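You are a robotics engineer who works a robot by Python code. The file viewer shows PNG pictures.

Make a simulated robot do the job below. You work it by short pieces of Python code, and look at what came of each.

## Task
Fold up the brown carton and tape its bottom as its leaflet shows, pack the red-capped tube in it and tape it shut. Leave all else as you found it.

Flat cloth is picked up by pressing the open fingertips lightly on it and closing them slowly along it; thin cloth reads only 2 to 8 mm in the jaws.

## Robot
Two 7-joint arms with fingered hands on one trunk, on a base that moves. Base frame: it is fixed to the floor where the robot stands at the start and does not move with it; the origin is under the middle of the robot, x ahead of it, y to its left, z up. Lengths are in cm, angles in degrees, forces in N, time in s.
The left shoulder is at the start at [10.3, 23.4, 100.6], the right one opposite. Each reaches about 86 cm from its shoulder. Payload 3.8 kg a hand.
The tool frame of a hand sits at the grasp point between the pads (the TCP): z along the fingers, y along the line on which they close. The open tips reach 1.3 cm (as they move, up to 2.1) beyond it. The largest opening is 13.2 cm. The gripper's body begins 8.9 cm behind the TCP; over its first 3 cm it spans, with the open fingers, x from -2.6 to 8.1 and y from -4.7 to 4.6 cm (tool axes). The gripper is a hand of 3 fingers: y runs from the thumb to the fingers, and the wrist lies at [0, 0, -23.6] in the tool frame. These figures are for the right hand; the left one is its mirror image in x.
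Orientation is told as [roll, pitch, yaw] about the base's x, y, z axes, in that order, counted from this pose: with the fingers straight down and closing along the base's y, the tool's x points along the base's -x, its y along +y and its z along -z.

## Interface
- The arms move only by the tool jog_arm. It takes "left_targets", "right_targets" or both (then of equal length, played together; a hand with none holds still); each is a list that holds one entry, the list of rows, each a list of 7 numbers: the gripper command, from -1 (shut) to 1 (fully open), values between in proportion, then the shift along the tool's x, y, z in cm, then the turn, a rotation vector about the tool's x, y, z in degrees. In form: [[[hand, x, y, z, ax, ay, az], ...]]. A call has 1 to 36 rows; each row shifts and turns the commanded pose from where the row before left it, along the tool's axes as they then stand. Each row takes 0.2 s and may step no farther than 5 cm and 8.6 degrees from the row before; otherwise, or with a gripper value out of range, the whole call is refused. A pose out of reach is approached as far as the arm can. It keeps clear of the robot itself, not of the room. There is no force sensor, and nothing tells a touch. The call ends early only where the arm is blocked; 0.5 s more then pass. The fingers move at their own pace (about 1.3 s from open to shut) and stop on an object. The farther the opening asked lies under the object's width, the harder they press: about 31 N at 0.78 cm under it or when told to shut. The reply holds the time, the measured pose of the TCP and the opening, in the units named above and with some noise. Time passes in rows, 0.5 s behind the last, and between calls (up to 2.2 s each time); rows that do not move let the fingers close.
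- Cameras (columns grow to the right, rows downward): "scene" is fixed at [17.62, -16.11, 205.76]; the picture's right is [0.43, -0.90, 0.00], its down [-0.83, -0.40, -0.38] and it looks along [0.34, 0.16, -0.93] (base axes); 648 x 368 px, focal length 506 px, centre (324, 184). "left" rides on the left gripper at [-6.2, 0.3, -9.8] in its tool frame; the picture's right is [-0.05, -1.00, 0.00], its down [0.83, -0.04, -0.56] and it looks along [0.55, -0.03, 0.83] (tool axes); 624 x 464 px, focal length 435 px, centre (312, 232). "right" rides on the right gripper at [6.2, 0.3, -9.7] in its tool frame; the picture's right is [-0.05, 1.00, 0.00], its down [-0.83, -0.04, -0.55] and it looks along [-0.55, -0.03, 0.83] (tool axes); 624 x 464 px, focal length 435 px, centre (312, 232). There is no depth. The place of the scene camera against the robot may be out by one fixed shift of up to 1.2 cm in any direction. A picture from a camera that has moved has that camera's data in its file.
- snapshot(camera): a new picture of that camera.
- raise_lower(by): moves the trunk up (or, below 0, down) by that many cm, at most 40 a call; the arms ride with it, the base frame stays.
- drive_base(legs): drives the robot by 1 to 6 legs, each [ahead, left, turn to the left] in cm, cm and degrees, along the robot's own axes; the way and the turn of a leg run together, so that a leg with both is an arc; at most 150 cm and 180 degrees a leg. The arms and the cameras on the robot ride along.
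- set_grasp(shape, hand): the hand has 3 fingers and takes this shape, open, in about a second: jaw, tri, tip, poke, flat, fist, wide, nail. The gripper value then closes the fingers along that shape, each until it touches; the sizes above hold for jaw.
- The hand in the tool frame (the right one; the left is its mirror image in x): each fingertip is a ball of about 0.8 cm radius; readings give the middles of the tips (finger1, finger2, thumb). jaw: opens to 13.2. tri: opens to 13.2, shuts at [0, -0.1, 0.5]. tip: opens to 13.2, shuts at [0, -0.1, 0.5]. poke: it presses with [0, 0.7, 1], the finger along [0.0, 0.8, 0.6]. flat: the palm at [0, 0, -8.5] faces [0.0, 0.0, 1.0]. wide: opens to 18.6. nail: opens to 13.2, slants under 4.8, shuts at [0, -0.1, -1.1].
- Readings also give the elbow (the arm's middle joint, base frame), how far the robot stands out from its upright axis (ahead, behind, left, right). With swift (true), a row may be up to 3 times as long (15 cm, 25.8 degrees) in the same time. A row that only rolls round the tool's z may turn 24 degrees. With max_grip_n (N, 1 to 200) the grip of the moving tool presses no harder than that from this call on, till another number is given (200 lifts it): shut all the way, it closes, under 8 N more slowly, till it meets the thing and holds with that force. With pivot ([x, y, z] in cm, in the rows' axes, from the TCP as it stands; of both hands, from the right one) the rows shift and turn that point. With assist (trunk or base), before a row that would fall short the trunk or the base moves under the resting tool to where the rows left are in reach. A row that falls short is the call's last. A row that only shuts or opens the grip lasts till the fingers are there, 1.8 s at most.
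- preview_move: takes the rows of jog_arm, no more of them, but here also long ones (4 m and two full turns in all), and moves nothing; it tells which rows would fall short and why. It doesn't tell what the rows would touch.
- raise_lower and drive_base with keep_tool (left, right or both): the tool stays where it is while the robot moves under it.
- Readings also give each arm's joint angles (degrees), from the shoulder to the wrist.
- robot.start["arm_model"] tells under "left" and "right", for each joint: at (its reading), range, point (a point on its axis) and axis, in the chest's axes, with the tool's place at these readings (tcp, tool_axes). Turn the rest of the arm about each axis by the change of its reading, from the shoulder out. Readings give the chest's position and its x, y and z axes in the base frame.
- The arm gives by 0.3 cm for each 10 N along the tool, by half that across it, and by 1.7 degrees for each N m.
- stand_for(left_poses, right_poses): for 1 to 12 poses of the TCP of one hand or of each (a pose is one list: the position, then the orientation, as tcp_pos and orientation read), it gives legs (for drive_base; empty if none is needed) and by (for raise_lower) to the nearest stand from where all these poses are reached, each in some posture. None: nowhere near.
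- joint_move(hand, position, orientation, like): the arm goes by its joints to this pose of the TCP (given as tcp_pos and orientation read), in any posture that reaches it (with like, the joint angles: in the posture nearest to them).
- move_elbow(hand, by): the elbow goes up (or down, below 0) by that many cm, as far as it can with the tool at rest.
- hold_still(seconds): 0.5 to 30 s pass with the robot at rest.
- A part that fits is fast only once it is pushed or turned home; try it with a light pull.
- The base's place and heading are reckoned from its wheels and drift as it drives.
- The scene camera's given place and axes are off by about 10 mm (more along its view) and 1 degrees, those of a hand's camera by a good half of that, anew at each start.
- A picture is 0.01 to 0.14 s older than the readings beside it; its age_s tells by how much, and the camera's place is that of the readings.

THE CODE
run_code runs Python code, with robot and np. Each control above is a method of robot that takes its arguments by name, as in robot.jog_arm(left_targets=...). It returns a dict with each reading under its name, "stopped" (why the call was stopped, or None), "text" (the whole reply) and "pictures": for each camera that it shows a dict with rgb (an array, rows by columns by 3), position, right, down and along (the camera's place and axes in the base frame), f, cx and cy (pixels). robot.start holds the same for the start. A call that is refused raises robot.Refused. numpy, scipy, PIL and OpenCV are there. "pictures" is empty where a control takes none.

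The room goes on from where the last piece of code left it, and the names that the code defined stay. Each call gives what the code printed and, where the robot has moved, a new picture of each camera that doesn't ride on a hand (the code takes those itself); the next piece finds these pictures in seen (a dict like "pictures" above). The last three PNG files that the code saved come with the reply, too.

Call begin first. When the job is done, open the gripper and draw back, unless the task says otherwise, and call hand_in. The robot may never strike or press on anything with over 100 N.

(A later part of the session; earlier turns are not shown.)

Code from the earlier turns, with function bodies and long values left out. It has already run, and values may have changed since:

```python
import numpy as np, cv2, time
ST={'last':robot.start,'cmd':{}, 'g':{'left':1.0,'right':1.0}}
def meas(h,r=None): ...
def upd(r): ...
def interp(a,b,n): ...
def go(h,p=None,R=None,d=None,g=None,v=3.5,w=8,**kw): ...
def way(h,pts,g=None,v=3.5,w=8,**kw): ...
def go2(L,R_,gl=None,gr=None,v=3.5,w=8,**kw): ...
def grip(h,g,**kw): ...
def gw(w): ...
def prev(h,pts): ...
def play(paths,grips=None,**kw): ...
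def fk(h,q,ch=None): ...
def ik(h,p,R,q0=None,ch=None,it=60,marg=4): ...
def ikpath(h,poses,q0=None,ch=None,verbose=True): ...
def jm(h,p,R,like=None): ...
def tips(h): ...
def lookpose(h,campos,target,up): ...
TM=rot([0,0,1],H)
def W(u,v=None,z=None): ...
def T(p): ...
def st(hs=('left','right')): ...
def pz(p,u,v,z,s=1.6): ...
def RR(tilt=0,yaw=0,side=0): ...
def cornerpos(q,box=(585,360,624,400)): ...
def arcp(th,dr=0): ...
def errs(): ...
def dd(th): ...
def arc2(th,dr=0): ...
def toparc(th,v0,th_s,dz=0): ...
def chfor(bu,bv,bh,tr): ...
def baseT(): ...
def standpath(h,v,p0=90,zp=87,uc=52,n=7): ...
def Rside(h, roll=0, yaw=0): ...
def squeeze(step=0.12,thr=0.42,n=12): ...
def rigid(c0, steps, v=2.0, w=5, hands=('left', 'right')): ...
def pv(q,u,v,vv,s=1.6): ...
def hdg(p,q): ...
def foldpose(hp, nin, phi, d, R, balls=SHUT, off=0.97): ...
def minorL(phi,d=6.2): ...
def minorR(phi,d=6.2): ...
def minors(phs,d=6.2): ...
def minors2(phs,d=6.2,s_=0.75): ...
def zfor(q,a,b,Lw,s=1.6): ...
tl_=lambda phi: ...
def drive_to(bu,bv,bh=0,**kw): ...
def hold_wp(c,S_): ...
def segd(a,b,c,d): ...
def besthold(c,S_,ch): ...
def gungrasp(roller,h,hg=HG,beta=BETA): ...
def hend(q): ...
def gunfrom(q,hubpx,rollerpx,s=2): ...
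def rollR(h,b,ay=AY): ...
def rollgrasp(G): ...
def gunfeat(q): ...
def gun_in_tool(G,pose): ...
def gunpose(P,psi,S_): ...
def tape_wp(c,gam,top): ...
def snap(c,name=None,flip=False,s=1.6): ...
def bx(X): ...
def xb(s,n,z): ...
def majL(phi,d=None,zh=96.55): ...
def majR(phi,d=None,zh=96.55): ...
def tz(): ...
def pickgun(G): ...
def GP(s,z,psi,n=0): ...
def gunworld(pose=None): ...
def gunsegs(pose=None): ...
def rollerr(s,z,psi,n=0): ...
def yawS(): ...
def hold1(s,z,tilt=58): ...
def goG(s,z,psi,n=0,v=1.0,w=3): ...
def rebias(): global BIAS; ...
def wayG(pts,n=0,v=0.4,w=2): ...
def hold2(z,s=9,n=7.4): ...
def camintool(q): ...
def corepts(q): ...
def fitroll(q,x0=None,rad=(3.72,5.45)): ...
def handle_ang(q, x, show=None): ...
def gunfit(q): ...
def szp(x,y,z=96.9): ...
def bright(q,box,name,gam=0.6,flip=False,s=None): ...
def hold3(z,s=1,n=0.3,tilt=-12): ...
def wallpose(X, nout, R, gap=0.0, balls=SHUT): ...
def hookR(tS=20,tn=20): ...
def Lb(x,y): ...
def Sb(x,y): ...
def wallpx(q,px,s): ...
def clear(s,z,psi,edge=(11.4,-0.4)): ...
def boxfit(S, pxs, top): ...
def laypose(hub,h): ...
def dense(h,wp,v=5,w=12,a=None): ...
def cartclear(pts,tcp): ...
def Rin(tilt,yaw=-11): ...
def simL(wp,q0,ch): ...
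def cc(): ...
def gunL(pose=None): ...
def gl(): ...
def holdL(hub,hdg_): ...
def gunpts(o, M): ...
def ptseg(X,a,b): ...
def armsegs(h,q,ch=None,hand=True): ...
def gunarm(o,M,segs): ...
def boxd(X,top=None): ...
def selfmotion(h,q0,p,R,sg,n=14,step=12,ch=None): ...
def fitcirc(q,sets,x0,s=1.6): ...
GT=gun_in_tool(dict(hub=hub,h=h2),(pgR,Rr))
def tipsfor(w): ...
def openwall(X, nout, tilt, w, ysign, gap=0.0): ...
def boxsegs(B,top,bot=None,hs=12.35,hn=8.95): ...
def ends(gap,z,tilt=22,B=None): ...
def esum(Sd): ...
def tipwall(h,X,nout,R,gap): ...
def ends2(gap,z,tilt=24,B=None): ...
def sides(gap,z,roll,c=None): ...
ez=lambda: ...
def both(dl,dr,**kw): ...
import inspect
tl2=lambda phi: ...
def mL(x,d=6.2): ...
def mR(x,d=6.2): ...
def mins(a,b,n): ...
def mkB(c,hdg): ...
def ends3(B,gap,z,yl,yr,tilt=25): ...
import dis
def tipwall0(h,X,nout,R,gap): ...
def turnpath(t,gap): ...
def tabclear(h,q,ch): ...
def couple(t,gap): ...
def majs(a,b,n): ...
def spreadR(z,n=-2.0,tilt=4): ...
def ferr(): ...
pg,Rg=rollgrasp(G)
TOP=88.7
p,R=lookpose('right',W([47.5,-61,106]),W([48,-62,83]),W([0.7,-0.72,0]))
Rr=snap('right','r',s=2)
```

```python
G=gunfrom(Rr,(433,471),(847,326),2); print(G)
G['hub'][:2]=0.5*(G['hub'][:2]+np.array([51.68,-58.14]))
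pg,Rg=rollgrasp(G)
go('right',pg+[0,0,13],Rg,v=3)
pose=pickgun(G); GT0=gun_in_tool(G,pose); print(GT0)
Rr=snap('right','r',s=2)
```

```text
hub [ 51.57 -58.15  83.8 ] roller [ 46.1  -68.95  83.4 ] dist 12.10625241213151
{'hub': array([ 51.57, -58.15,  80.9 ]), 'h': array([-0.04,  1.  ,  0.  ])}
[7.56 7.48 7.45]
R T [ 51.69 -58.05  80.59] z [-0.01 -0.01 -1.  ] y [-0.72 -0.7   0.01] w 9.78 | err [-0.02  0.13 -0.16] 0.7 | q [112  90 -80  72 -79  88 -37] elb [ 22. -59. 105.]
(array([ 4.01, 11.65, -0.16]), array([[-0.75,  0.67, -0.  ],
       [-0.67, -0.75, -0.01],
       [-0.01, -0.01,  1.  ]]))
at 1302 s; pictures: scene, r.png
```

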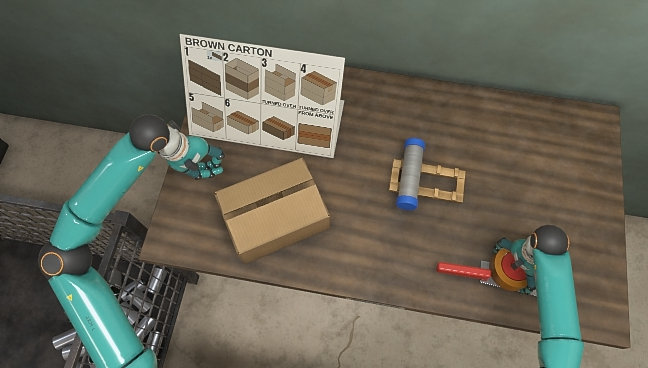

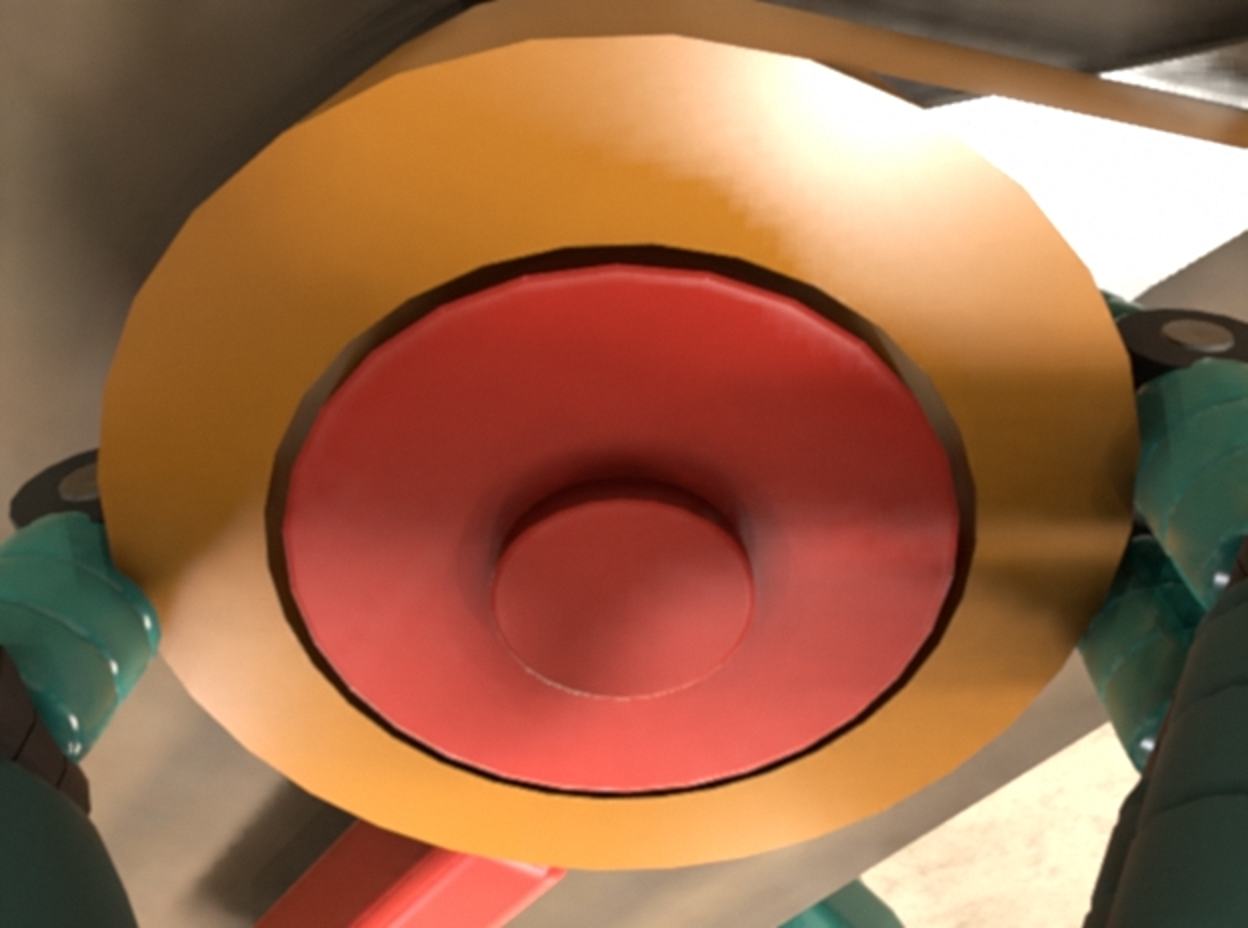

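```python
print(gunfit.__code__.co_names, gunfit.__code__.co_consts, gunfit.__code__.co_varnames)
GT_old=GT
f0=gunfit(Rr); print(f0); print(GT)
go('right',d=[0,0,6],v=1.2); st(['right']); Rr=snap('right','r',s=2); f1=gunfit(Rr); print(f1)
```

```text
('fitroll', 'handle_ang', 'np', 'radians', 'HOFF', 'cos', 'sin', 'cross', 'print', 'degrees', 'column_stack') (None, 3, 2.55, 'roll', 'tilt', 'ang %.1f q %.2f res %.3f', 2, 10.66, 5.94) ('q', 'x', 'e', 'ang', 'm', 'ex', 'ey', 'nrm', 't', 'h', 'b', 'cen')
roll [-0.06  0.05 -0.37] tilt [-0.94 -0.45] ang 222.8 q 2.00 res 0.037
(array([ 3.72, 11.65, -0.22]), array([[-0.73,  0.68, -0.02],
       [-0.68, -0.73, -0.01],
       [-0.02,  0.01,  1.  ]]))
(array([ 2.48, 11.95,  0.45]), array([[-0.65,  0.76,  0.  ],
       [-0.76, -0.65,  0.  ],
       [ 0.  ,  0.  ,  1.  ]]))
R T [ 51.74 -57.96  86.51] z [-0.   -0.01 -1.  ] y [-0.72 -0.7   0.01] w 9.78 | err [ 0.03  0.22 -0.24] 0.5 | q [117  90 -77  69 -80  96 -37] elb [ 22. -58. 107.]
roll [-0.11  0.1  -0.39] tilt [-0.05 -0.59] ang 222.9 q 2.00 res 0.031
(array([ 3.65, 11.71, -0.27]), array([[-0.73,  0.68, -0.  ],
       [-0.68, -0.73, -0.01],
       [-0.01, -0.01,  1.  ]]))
at 1305 s; pictures: scene, r.png
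```

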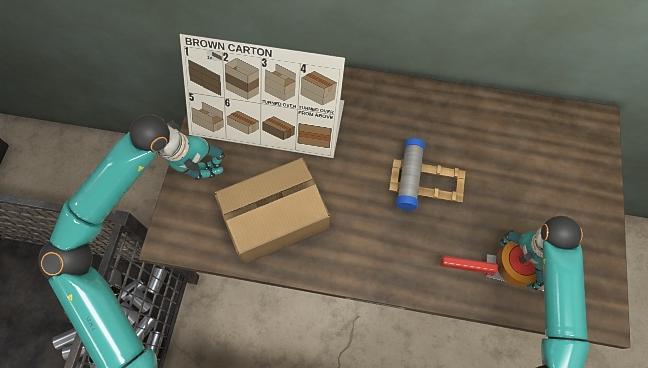

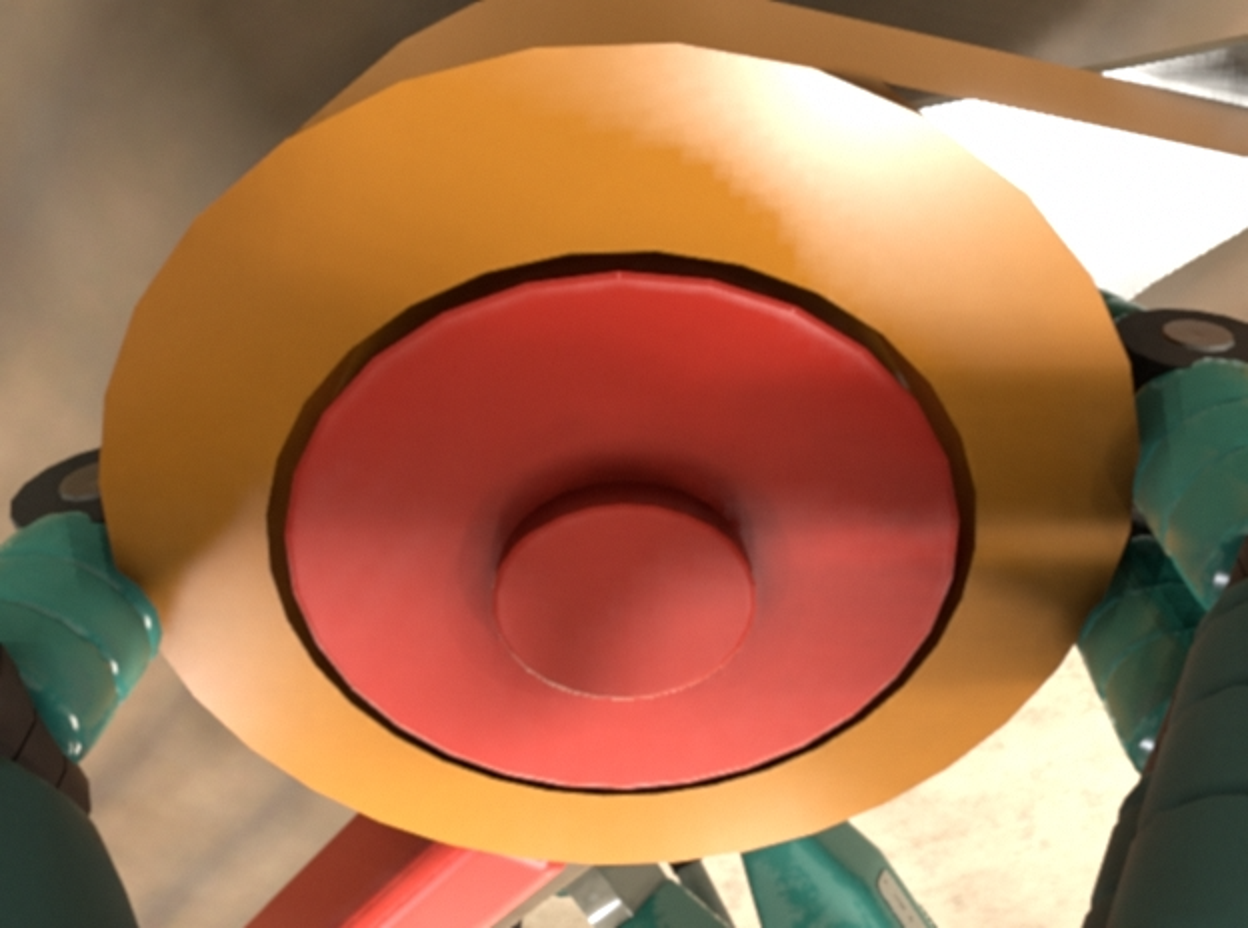

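```python
GT=f1; BIAS=np.zeros(3)
def gw_(pose): p,R=pose; return T(p+R@GT[0]),TM.T@R@GT[1]
BLUE=(np.array([62.5,-29.3,81.4]),np.array([81,-29.3,81.4]),3.2)
def checkG(poses,qL=None,qR0=None,show=4):
    qL=np.array(ST['last']['left_joint angles']) if qL is None else qL
    q=np.array(ST['last']['right_joint angles']) if qR0 is None else qR0
    sl=armsegs('left',qL)
    for i,(p,R) in enumerate(poses):
        r=ik('right',p,R,q); q=r[0]; o,M=gw_((p,R)); pts_=gunpts(o,M); sr=armsegs('right',q)
        aa=min(ptseg(a+(b-a)*t,c,d)-r1-r2 for a,b,r1 in sr for t in np.linspace(0,1,7) for c,d,r2 in sl)
        blue=min(min(ptseg(X,BLUE[0],BLUE[1])-BLUE[2]-rr for X,rr in pts_),min(ptseg(a+(b-a)*t,BLUE[0],BLUE[1])-BLUE[2]-r1 for a,b,r1 in sr for t in np.linspace(0,1,7)))
        if i%show==0 or i==len(poses)-1:
            print(i,np.round(q).astype(int),'ik %.1f %.1f'%(r[1],r[2]),'gunL %.0f RL %.0f box %.0f tab %.0f blue %.0f fore %.0f own %.0f'%(gunarm(o,M,sl),aa,min(boxd(X,TOP+3)-rr for X,rr in pts_),min(X[2]-rr-78.1 for X,rr in pts_),blue,tabclear('right',q,None),gunarm(o,M,sr[:2])))
    return q
cur=ST['cmd']['right']; tgt=GP(-22,13,95)
mid=interp((cur[0],cur[1]),tgt,10)
wp=[(cur[0]+[0,0,14],cur[1]),(W([55,-45,108]),mid[5][1]),tgt]
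path=dense('right',wp,v=3.5,w=6); q=checkG(path,show=3)
```

```text
0 [123  89 -78  65 -80 101 -39] ik 0.0 0.0 gunL 52 RL 35 box 27 tab 6 blue 15 fore 26 own 11
3 [145  83 -94  50 -79 111 -46] ik 0.0 0.0 gunL 51 RL 34 box 29 tab 17 blue 21 fore 30 own 10
6 [146  86 -91  51 -67 107 -35] ik 0.0 0.0 gunL 47 RL 34 box 28 tab 19 blue 24 fore 30 own 10
9 [142  92 -84  59 -57  98 -22] ik 0.0 0.0 gunL 46 RL 34 box 30 tab 18 blue 24 fore 30 own 11
12 [136  99 -78  70 -48  83 -10] ik 0.0 0.0 gunL 46 RL 35 box 34 tab 17 blue 23 fore 31 own 12
15 [129 102 -74  83 -42  62   0] ik 0.0 0.0 gunL 46 RL 35 box 30 tab 18 blue 20 fore 31 own 12
18 [126  96 -73  91 -47  38  15] ik 0.0 0.0 gunL 41 RL 35 box 20 tab 18 blue 13 fore 29 own 12
21 [133  85 -84  95 -72  14  47] ik 0.0 0.0 gunL 32 RL 35 box 13 tab 20 blue 15 fore 28 own 12
23 [ 123   74  -71   92 -131   15  104] ik 0.0 0.0 gunL 26 RL 31 box 11 tab 21 blue 19 fore 23 own 12
at 1305 s; pictures: none, as the robot has not moved
```

```python
ok=play({'right':path[:13]}); st(['right'])
if ok: ok=way('right',[tgt],v=2.5,w=4); st(['right'])
Rr=snap('right','r',s=2); f2=gunfit(Rr); print(f2[0]); S=snap('scene','s')
```

```text
R T [ 54.32 -47.15 106.59] z [ 0.42  0.57 -0.71] y [-0.8  -0.14 -0.58] w 9.73 | err [-0.08  0.25 -0.09] 0.5 | q [120  97 -59  71 -52  85  -8] elb [ 18. -60. 109.]
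Traceback (most recent call last):
  File "code264", line 2, in <module>
    if ok: ok=way('right',[tgt],v=2.5,w=4); st(['right'])
              ~~~^^^^^^^^^^^^^^^^^^^^^^^^^
TypeError: 'tuple' object is not callable
at 1311 s; pictures: scene
```

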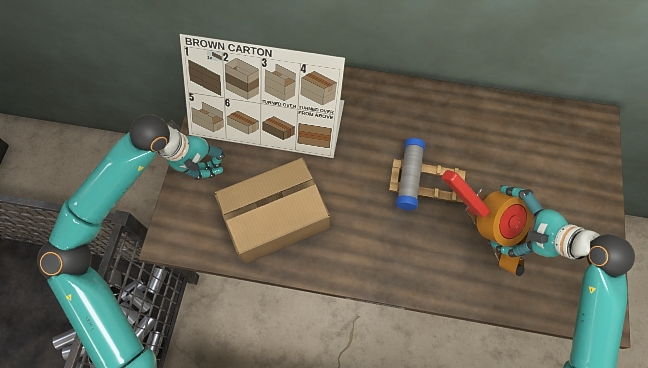

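```python
import types,io,contextlib
for nm,f in list(globals().items()):
    if isinstance(f,types.FunctionType):
        names=set()
        def walk(c):
            for ins in dis.get_instructions(c):
                if ins.opname=='LOAD_GLOBAL': names.add(ins.argval)
            for k in c.co_consts:
                if isinstance(k,types.CodeType): walk(k)
        walk(f.__code__)
        hit=names&{'cur','A','a','b','d','p','R','q','P','L','S','G','mid','path','tgt','wp','pose','f0','f1','hh','nn','rows','sols','fl','c0','c1','h0','ch','r1','r2','R1','e','z','r','Rr','S_','ok','pg','Pn','PP','Sd'}
        if hit: print(nm,hit)
for f in (way,go):
    ins=list(dis.get_instructions(f)); 
    for i,x in enumerate(ins):
        if x.argval=='cur': print(f.__name__,[(y.opname,y.argval) for y in ins[max(0,i-2):i+10]])
```

```text
go {'tgt'}
way {'tgt'}
go2 {'tgt'}
prev {'tgt'}
arc2 {'Rr'}
toparc {'Rr'}
szp {'S'}
sides {'Sd'}
turnpath {'h0', 'c1', 'c0'}
at 1311 s; pictures: none, as the robot has not moved
```

```python
def ops(f): 
    return ' '.join('%s:%s'%(i.opname.replace('LOAD_','L').replace('STORE_','S'),i.argrepr or i.argval) for i in dis.get_instructions(f) if i.opname not in ('RESUME','CACHE','PUSH_NULL','NOP'))
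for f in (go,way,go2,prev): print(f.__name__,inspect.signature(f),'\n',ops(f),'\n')
import gc
print([o for o in gc.get_objects() if isinstance(o,types.FunctionType) and o.__name__=='tgt'])
```

```text
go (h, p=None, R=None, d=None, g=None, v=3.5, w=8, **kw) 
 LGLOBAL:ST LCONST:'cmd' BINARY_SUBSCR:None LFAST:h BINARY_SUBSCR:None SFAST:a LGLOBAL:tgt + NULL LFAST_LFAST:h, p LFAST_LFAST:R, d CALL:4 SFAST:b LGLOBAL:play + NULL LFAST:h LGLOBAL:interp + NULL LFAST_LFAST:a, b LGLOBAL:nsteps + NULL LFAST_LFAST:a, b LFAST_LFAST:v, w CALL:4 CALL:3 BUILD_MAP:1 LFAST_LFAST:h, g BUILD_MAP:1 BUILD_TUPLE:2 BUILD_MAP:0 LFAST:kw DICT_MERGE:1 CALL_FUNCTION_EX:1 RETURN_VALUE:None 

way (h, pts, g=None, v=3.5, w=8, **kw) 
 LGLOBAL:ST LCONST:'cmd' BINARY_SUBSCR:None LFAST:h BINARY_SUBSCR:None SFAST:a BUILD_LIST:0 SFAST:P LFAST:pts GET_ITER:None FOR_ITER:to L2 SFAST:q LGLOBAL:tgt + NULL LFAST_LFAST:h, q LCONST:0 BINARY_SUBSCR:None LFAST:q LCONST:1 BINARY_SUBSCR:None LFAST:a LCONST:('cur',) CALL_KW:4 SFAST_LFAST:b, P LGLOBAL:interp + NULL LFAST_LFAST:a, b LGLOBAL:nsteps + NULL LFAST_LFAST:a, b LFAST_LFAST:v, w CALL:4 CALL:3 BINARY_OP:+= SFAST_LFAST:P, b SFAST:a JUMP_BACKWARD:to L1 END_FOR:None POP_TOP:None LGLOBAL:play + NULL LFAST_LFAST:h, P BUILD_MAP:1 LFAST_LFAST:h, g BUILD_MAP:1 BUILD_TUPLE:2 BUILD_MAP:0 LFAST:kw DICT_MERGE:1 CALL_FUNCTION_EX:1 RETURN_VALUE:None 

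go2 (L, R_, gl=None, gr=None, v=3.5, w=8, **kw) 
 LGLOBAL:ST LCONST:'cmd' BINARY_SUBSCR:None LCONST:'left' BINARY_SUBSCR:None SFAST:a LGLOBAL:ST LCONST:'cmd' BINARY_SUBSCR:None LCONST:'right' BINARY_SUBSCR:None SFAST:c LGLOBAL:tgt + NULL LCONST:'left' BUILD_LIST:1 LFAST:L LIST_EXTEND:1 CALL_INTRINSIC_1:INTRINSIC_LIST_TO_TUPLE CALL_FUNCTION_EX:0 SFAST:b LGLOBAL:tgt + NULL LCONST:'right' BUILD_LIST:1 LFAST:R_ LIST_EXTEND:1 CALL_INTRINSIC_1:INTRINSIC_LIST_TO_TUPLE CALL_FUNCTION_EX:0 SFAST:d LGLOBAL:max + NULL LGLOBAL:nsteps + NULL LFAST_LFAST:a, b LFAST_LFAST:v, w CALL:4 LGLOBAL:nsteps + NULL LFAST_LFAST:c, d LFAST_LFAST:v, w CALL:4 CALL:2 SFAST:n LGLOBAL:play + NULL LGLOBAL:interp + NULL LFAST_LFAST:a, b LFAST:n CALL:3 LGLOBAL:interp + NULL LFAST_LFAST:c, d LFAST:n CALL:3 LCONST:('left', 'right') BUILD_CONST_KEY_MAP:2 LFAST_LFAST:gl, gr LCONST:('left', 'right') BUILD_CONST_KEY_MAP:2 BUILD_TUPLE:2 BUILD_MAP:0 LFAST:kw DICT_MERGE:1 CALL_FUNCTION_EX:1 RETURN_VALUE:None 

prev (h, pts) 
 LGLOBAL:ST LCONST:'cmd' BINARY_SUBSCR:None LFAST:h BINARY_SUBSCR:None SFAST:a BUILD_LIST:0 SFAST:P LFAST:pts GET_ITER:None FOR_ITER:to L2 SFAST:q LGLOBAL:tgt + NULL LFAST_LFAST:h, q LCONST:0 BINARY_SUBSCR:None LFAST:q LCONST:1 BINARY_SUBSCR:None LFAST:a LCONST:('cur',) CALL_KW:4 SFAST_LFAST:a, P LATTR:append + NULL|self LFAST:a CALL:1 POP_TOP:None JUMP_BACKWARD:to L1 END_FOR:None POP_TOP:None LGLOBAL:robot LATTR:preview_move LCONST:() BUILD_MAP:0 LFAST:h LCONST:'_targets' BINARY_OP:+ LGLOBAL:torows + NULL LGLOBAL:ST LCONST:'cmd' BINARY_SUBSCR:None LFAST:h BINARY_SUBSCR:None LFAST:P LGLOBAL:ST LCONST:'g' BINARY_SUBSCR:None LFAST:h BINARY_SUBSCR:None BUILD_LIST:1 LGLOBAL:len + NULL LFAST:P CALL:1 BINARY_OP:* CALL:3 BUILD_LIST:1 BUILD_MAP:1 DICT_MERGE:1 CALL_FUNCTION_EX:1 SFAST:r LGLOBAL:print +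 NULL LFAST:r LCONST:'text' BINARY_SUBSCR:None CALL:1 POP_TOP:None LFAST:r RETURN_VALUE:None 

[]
at 1311 s; pictures: none, as the robot has not moved
```

```python
GSTART=GP(-22,13,95)
def tgt(h,p=None,R=None,d=None,cur=None):
    c=cur or ST['cmd'][h]
    p=np.array(c[0] if p is None else p,float); R=c[1] if R is None else R
    if d is not None: p=p+W(d)
    return p,R
ok=way('right',[GSTART],v=2.5,w=4); st(['right'])
Rr=snap('right','r',s=2); f2=gunfit(Rr); print(f2[0]); S=snap('scene','s')
```

```text
R T [ 70.58 -18.79 111.43] z [ 0.82  0.58 -0.02] y [-0.46  0.64 -0.62] w 9.7 | err [ 0.27  0.28 -0.35] 0.6 | q [ 119   72  -66   91 -128   17   98] elb [ 30. -52. 106.]
roll [ 0.21  0.25 -0.23] tilt [ 1.25 -0.91] ang 222.4 q 1.90 res 0.022
[ 4.07 11.83 -0.13]
at 1317 s; pictures: scene, r.png, s.png
```

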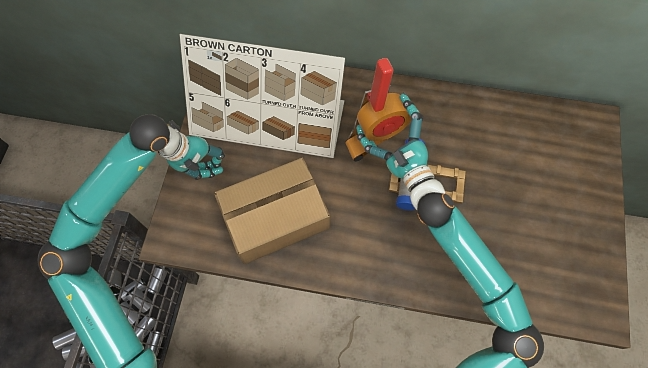

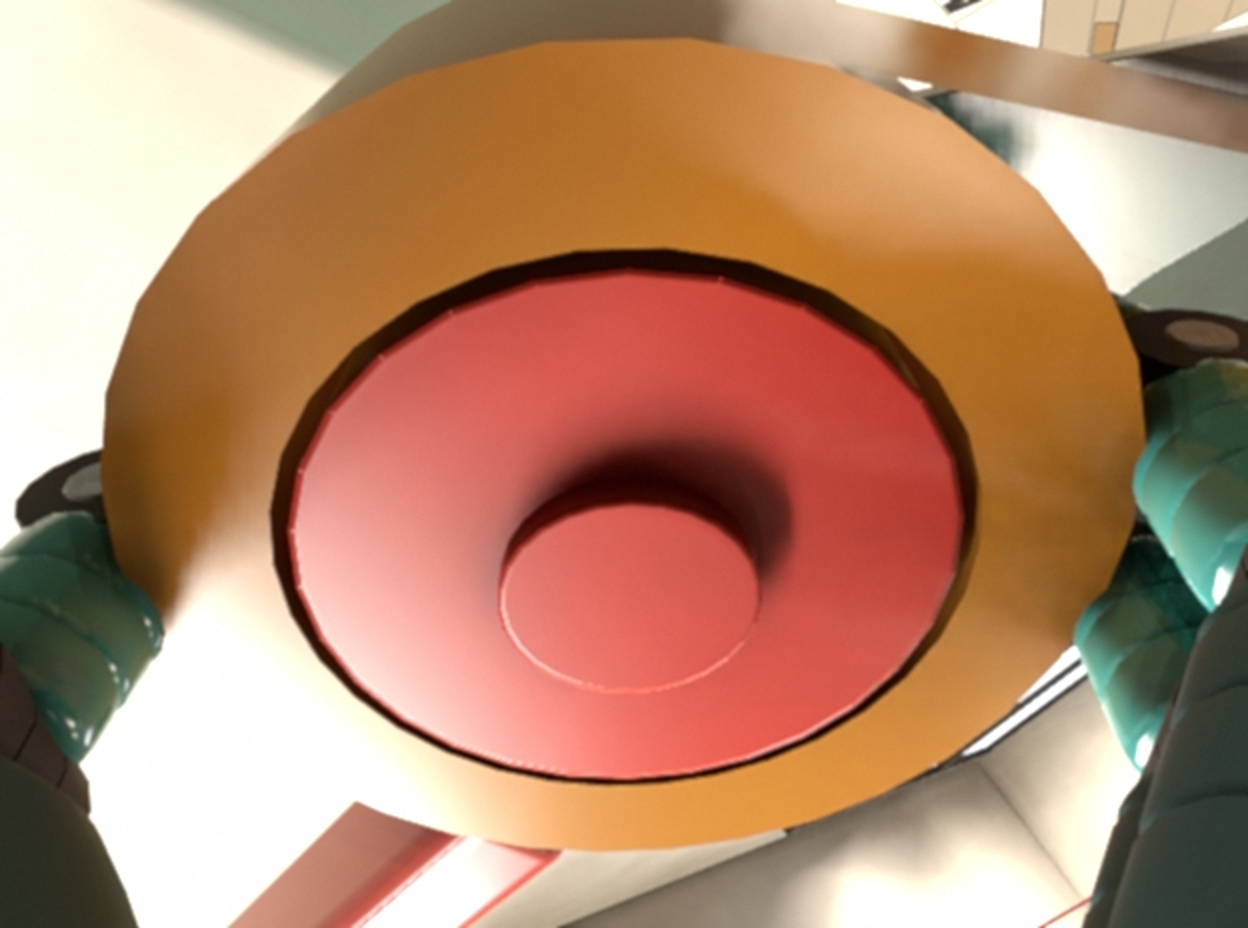

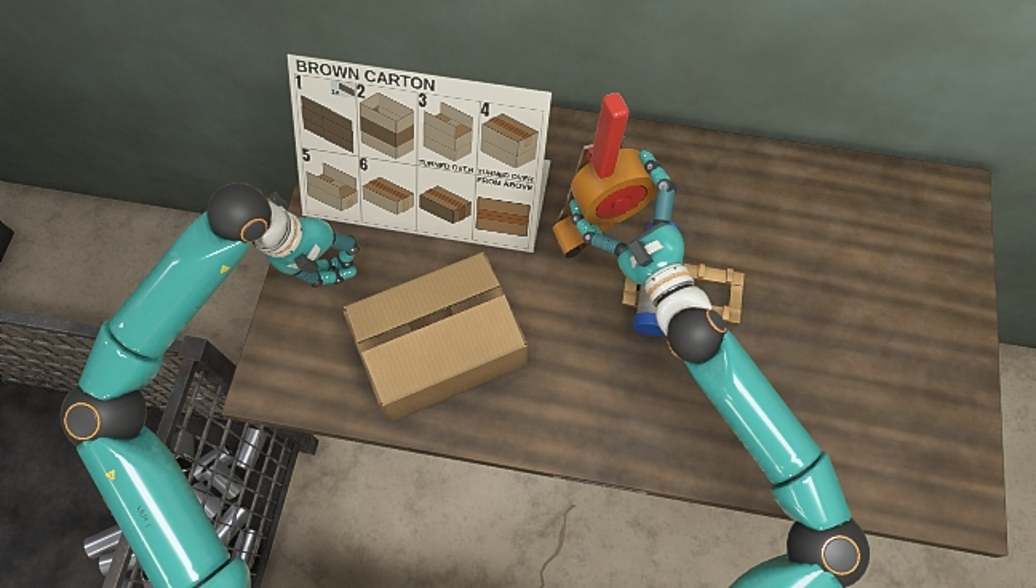

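```python
q0=np.array(ST['last']['right_joint angles']); like=q0.copy(); like[4]+=180; like[5]*=-1; like[6]-=180
pf,Rf=ST['cmd']['right']; q1=ik('right',pf,Rf,like)[0]; print(np.round(q1))
mn=99
for t in np.linspace(0,1,7):
    P_,R_,_=fk('right',q0+(q1-q0)*t); o,M=gw_((P_,R_)); pts_=gunpts(o,M)
    cl=min(boxd(X,TOP+3.5)-rr for X,rr in pts_); lf=min(np.hypot(max(73.7+(min(X[2],104)-78)*0.59-X[0],0),max(-8.5-X[1],0))-rr for X,rr in pts_); mn=min(mn,cl,lf)
    print(np.round(o),np.round(M[:,0],2),'box %.0f leaflet %.0f'%(cl,lf))
if mn>4:
    jm('right',pf,Rf,like=[float(x) for x in q1]); st(['right'])
    Rr=snap('right','r',s=2); f3=gunfit(Rr); print(f3)
```

```text
[118.  73. -66.  92.  52. -17. -82.]
[ 66. -13. 101.] [ 0.06 -0.06  1.  ] box 10 leaflet 16
[ 63. -11. 101.] [ 0.05 -0.05  1.  ] box 8 leaflet 17
[ 62. -10. 104.] [-0.02 -0.12  0.99] box 9 leaflet 18
[ 63. -10. 106.] [-0.09 -0.19  0.98] box 12 leaflet 18
[ 65. -11. 107.] [-0.11 -0.22  0.97] box 13 leaflet 17
[ 67. -12. 106.] [-0.07 -0.17  0.98] box 13 leaflet 16
[ 66. -14. 102.] [ 0.05 -0.07  1.  ] box 11 leaflet 16
R T [ 70.27 -19.15 111.93] z [ 0.82  0.58 -0.01] y [-0.46  0.64 -0.61] w 9.7 | err [0. 0. 0.] 0.0 | q [119  73 -66  92  52 -17 -81] elb [ 29. -52. 106.]
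roll [ 0.12  0.28 -0.04] tilt [ 1.27 -1.01] ang 232.5 q 1.62 res 0.024
(array([ 1.9 , 12.35,  0.14]), array([[-0.61,  0.79,  0.02],
       [-0.79, -0.61, -0.02],
       [-0.  , -0.03,  1.  ]]))
at 1326 s; pictures: scene, r.png
```

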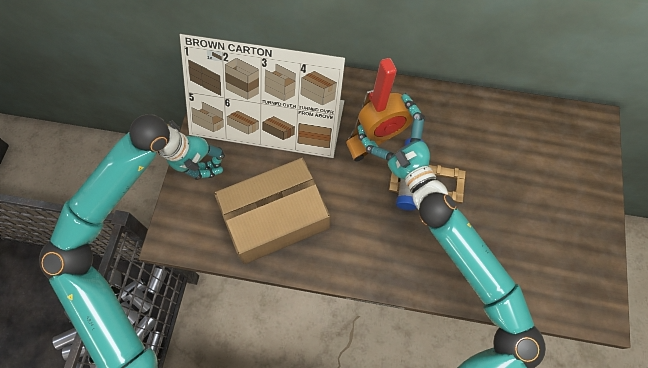

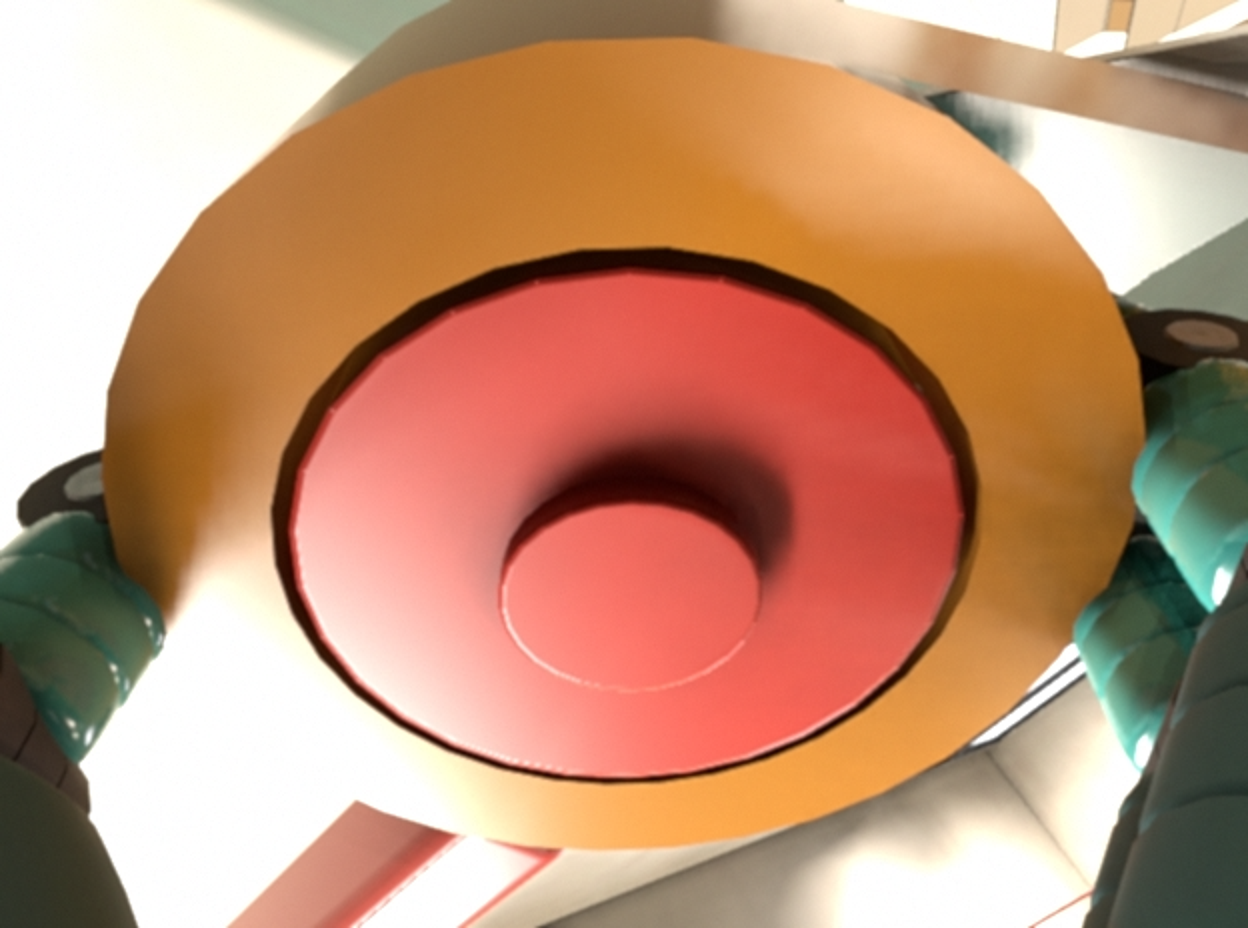

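```python
GT=f2
grip('left',gw(6.4),max_grip_n=200); print(ST['last']['left_fingertips'])
hp=hold1(-2,7)
pth=dense('left',[(W(xb(6,4,102)),interp(ST['cmd']['left'],hp,2)[0][1]),hp],v=3,w=7)
ikpath('left',pth[::4]+[hp,hold1(-2,0),hold1(7,0)]);
play({'left':pth}); st(['left']); print([np.round(bx(T(t)),2) for t in tips('left')])
L=snap('left','l')
```

```text
[[-1.22, 3.96, 0.54], [1.19, 3.9, 0.62], [-0.03, -4.0, 0.54]]
[134  79 -70  82 -69  91 -18] 0.0 0.0 elb [ 16.  43. 111.]
[131  85 -66  97 -73  80 -34] 0.0 0.0 elb [ 13.  44. 110.]
[125  90 -63 107 -75  66 -54] 0.0 0.0 elb [ 10.  46. 109.]
[117  89 -62 112 -78  49 -77] 0.0 0.0 elb [ 10.  46. 107.]
[ 111   87  -60  112  -75   40 -101] 0.0 0.0 elb [ 12.  46. 105.]
[ 104   86  -64  115  -82   31 -101] 0.0 0.0 elb [ 12.  46. 103.]
[  94  103  -60  122  -59   27 -122] 0.0 0.0 elb [  3.  48. 106.]
L T [54.43  2.83 97.04] z [ 0.48 -0.7  -0.53] y [0.86 0.5  0.12] w 6.29 | err [-0.09 -0.09 -0.22] 0.1 | q [ 111   86  -61  112  -75   39 -101] elb [ 23.  41. 105.]
[array([-3.35,  3.59, 98.27]), array([-2.15,  3.88, 96.2 ]), array([-1.98, -4.2 , 96.35])]
at 1333 s; pictures: scene, l.png
```

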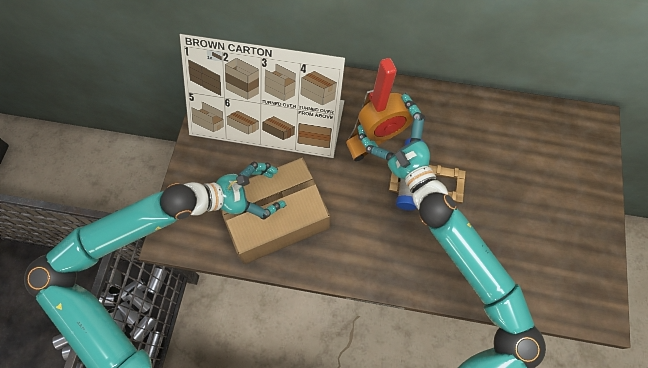

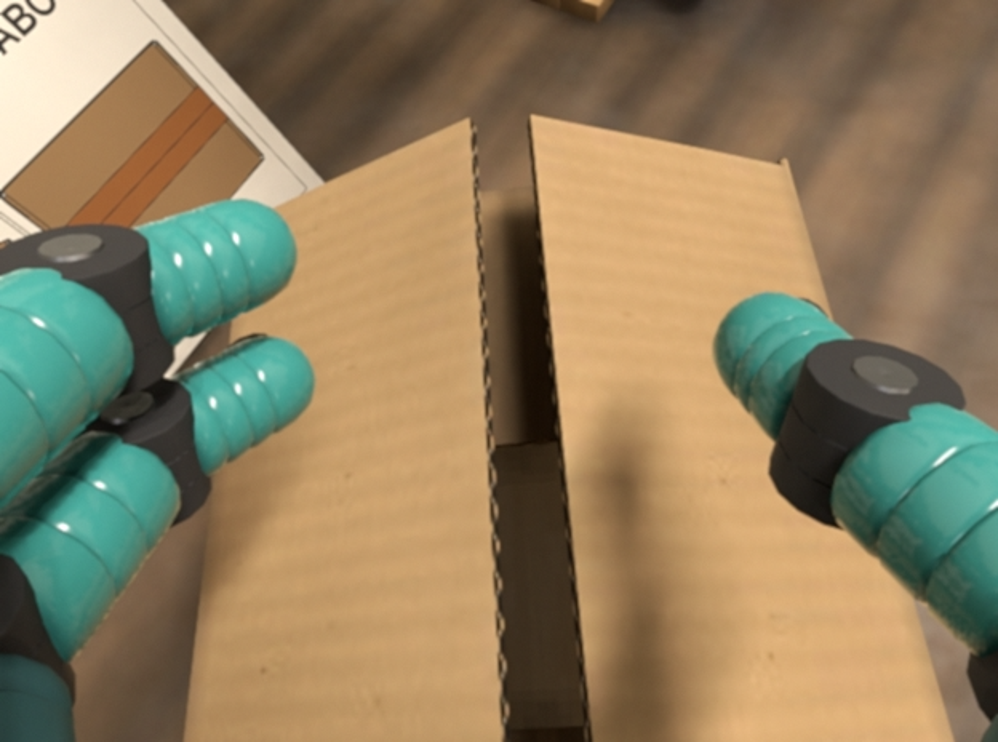

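```python
def lerr(): return np.round(bx(T(meas('left')[0]))-bx(T(ST['cmd']['left'][0])),2)
go('left',*hold1(-2,2.5),v=1.5); print(lerr())
for z in (1.0,0.4,0.0,-0.3,-0.6):
    go('left',*hold1(-2,z),v=0.5); print(z,lerr(),[np.round(bx(T(t)),2).tolist() for t in tips('left')[1:]])
    if lerr()[2]>0.4: break
L=snap('left','l',s=2); S=snap('scene','s')
```

```text
[ 0.04 -0.08 -0.13]
1.0 [-0.02 -0.07  0.15] [[-2.09, 4.06, 90.6], [-1.9, -4.1, 90.67]]
0.4 [0.08 0.19 0.44] [[-1.95, 4.28, 90.44], [-1.8, -3.84, 90.35]]
at 1335 s; pictures: scene, l.png, s.png
```

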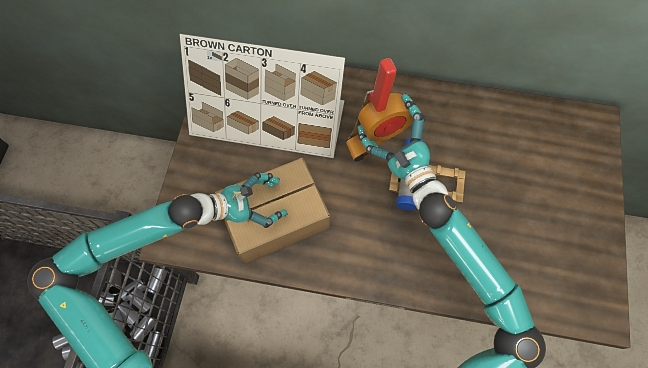

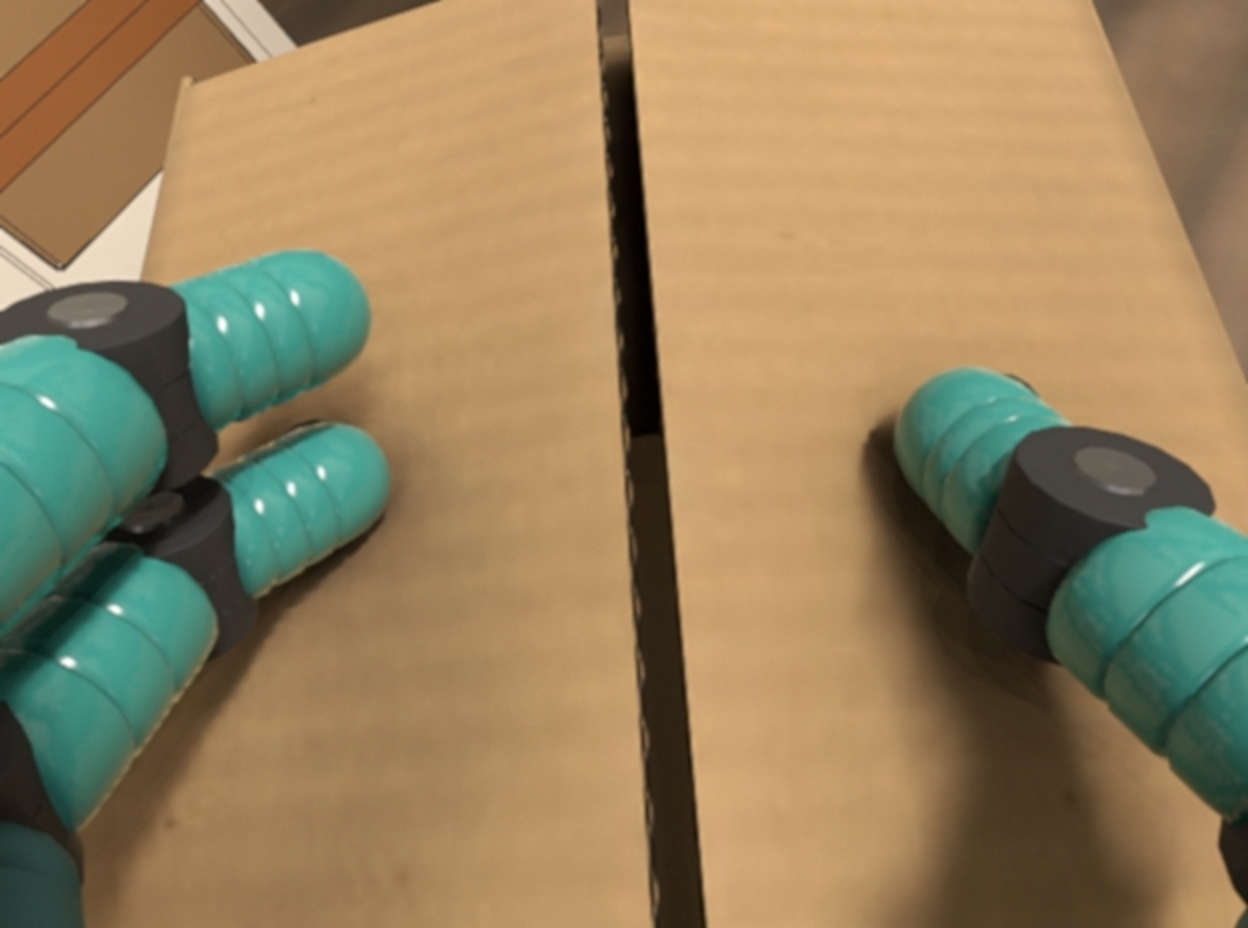

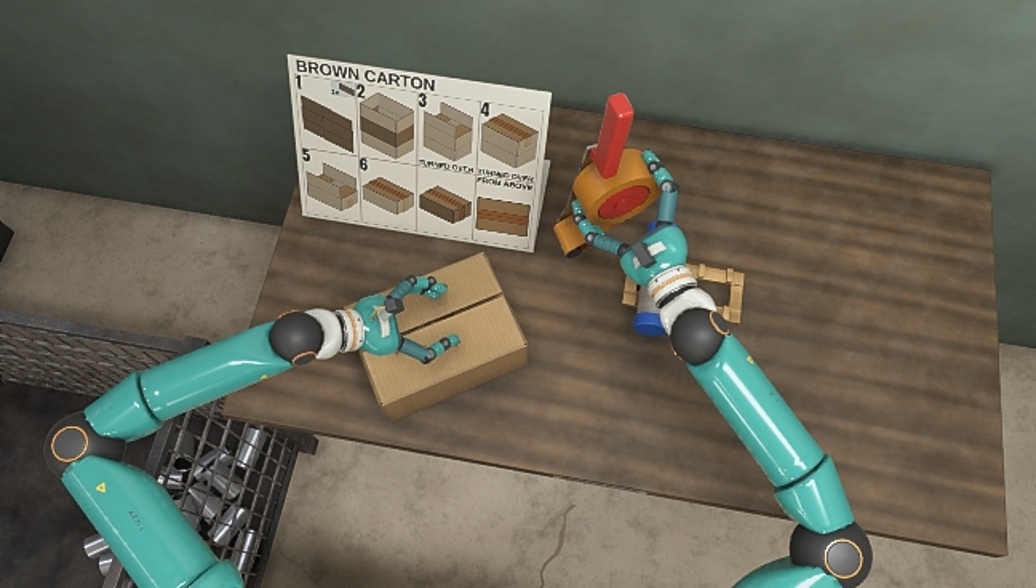

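```python
for z in (0.0,-0.35,-0.7,-1.0):
    go('left',*hold1(-2,z),v=0.35); tp=[bx(T(t)) for t in tips('left')[1:]]; print(z,lerr(),np.round(tp,2).tolist())
    if lerr()[2]>0.95 or max(t[2] for t in tp)<89.45: break
L=snap('left','l',s=2)
```

```text
0.0 [ 0.14 -0.04  0.47] [[-1.88, 4.06, 90.07], [-1.75, -4.06, 89.98]]
-0.35 [ 0.16 -0.13  0.52] [[-1.83, 3.91, 89.69], [-1.83, -4.18, 89.65]]
-0.7 [ 0.05 -0.08  0.57] [[-1.94, 3.95, 89.38], [-1.88, -4.17, 89.4]]
at 1338 s; pictures: scene, l.png
```

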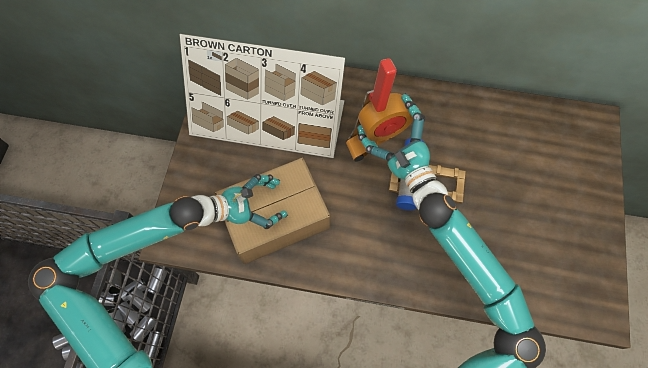

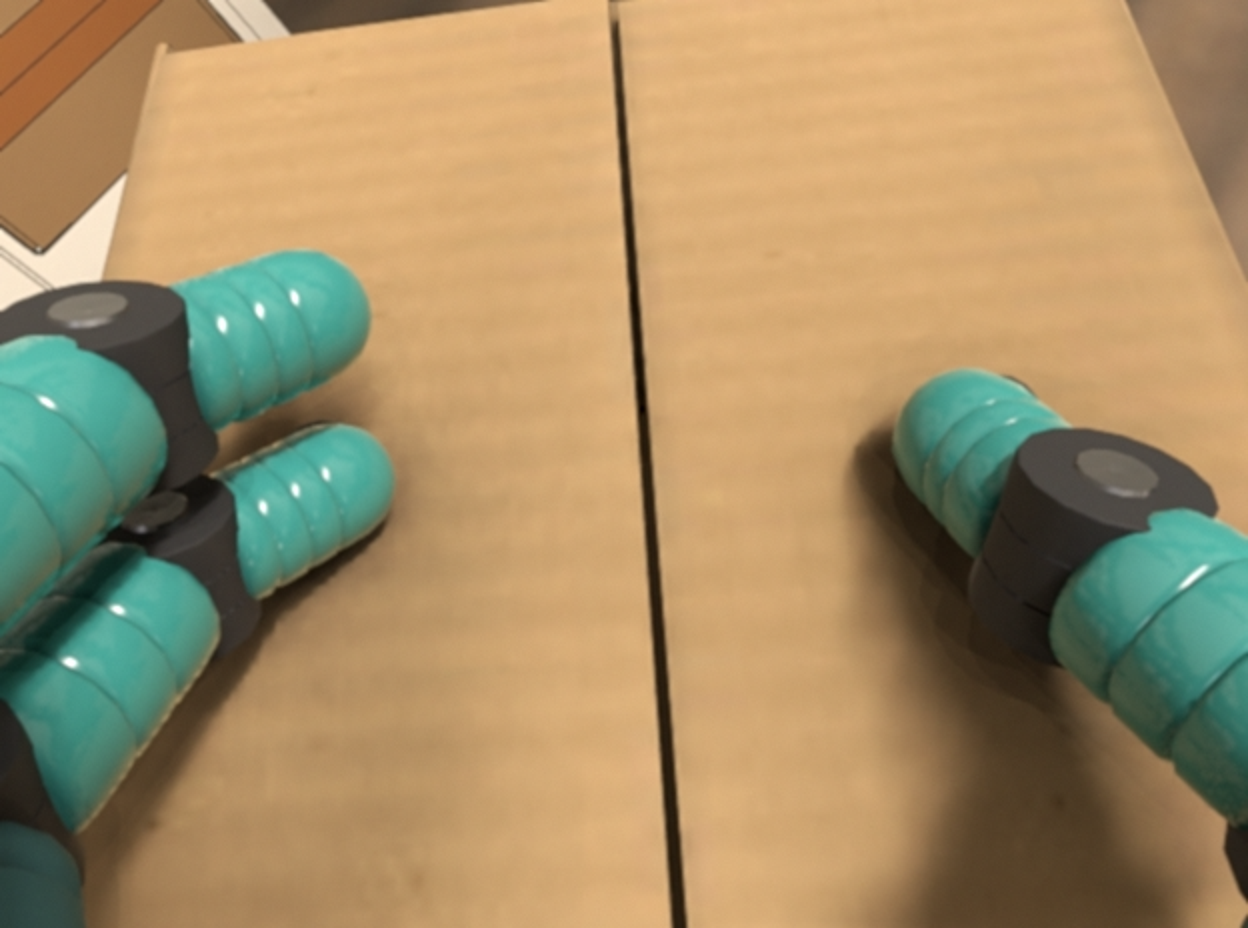

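```python
go('left',*hold1(-2,-1.0),v=0.3); tp=[bx(T(t)) for t in tips('left')[1:]]; print(lerr(),np.round(tp,2).tolist())
print([np.round(bx(pz(L,*p,88.6,2)),2) for p in ((615,20),(680,925),(163,47),(400,18))])
appr=[(-22,13,95),(-20,5,108),(-17,-2,116),(-16,-5.5,117),(-13.3,-5.5,117),(-13.3,0.6,112),(-12.9,1.4,106),(-11,1.0,95),(-8.2,0.8,88)]
q=checkG([GP(*x) for x in appr],show=1)
```

```text
[ 0.08 -0.08  0.86] [[-1.93, 3.95, 89.35], [-1.85, -4.17, 89.41]]
[array([-11.17,   0.01,  88.6 ]), array([ 3.47, -0.06, 88.6 ]), array([-11.82,   8.68,  88.6 ]), array([-11.88,   4.05,  88.6 ])]
0 [120  73 -67  91  54 -15 -82] ik 0.0 0.0 gunL 17 RL 26 box 11 tab 21 blue 19 fore 23 own 12
1 [ 97  68 -50  94  35 -15 -65] ik 0.0 0.0 gunL 12 RL 21 box 5 tab 13 blue 9 fore 14 own 12
2 [ 81  58 -38  96  23 -16 -60] ik 0.0 0.0 gunL 9 RL 17 box 2 tab 6 blue 1 fore 6 own 12
3 [ 76  54 -36  96  18 -15 -60] ik 0.0 0.0 gunL 9 RL 16 box 1 tab 2 blue -0 fore 3 own 12
4 [ 74  51 -34  99  16 -19 -60] ik 0.0 0.0 gunL 7 RL 13 box -2 tab 2 blue 2 fore 2 own 12
5 [ 83  57 -37 103  21 -26 -61] ik 0.0 0.0 gunL 5 RL 14 box -2 tab 8 blue 6 fore 7 own 12
6 [ 87  58 -40 105  20 -28 -64] ik 0.0 0.0 gunL 5 RL 13 box -2 tab 9 blue 8 fore 8 own 12
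7 [ 91  57 -43 109  16 -35 -68] ik 0.0 0.0 gunL 3 RL 11 box -3 tab 9 blue 11 fore 8 own 12
8 [ 94  54 -46 113  12 -42 -71] ik 0.0 0.0 gunL 0 RL 8 box -3 tab 8 blue 14 fore 8 own 12
at 1338 s; pictures: scene
```

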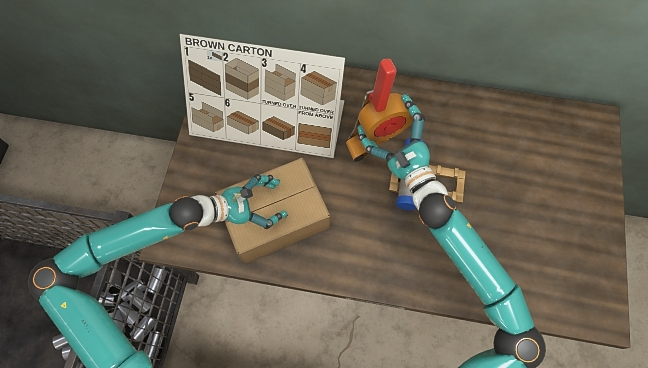

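```python
TOP=88.6; go('left',*hold1(-2,-0.8),v=0.3)
print('blue near cap',pz(S,651,322,82.5),'box corner',bx(pz(S,527,345,88.4)),bx(pz(S,487,254,88.4)))
goG(-17.5,7,103,v=2,w=3); goG(-15.2,3,110,v=1.5,w=2.5); st(['right'])
e=T(ST['last']['right_elbow']); 
r=upd(robot.move_elbow(hand='right',by=6)); print(r['stopped']); st(['right'])
q=checkG([GP(*x) for x in [(-15.2,3,110),(-14.7,-1,113),(-14.7,-5.5,115),(-13,-5.5,115)]],show=1)
S=snap('scene','s'); Rr=snap('right','r',s=2); L=snap('left','l',s=2)
```

```text
blue near cap [ 62.81 -28.92  82.5 ] box corner [-11.88  -8.22  88.4 ] [-12.57   8.62  88.4 ]
roller s -17.57 n 0.21 z 6.95 psi 102.8 axis(s,z) 0.1 0.1 | d [-0.07  0.21 -0.05] w 9.66
roller s -15.33 n 0.15 z 2.81 psi 109.7 axis(s,z) -0.0 -0.1 | d [-0.13  0.15 -0.19] w 9.65
R T [ 67.84 -15.51  99.75] z [0.81 0.59 0.01] y [-0.54  0.75 -0.39] w 9.65 | err [ 0.18  0.03 -0.13] 0.4 | q [ 90  62 -43 101  24 -23 -59] elb [ 30. -52.  93.]
None
R T [ 67.81 -15.48  99.77] z [0.81 0.59 0.01] y [-0.54  0.75 -0.39] w 9.65 | err [ 0.15  0.05 -0.11] 0.3 | q [101  69 -61 102   3 -20 -28] elb [ 30. -53.  98.]
0 [101  69 -61 102   3 -20 -28] ik 0.0 0.0 gunL 7 RL 16 box -0 tab 11 blue 8 fore 15 own 12
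1 [ 92  65 -55 101  -4 -20 -25] ik 0.0 0.0 gunL 7 RL 15 box -1 tab 7 blue 4 fore 11 own 12
2 [ 84  60 -50  98 -11 -17 -23] ik 0.0 0.0 gunL 8 RL 15 box -1 tab 2 blue 1 fore 6 own 12
3 [ 84  60 -51 101 -11 -20 -24] ik 0.0 0.0 gunL 7 RL 13 box -2 tab 2 blue 3 fore 6 own 12
at 1343 s; pictures: scene, s.png, r.png, l.png
```

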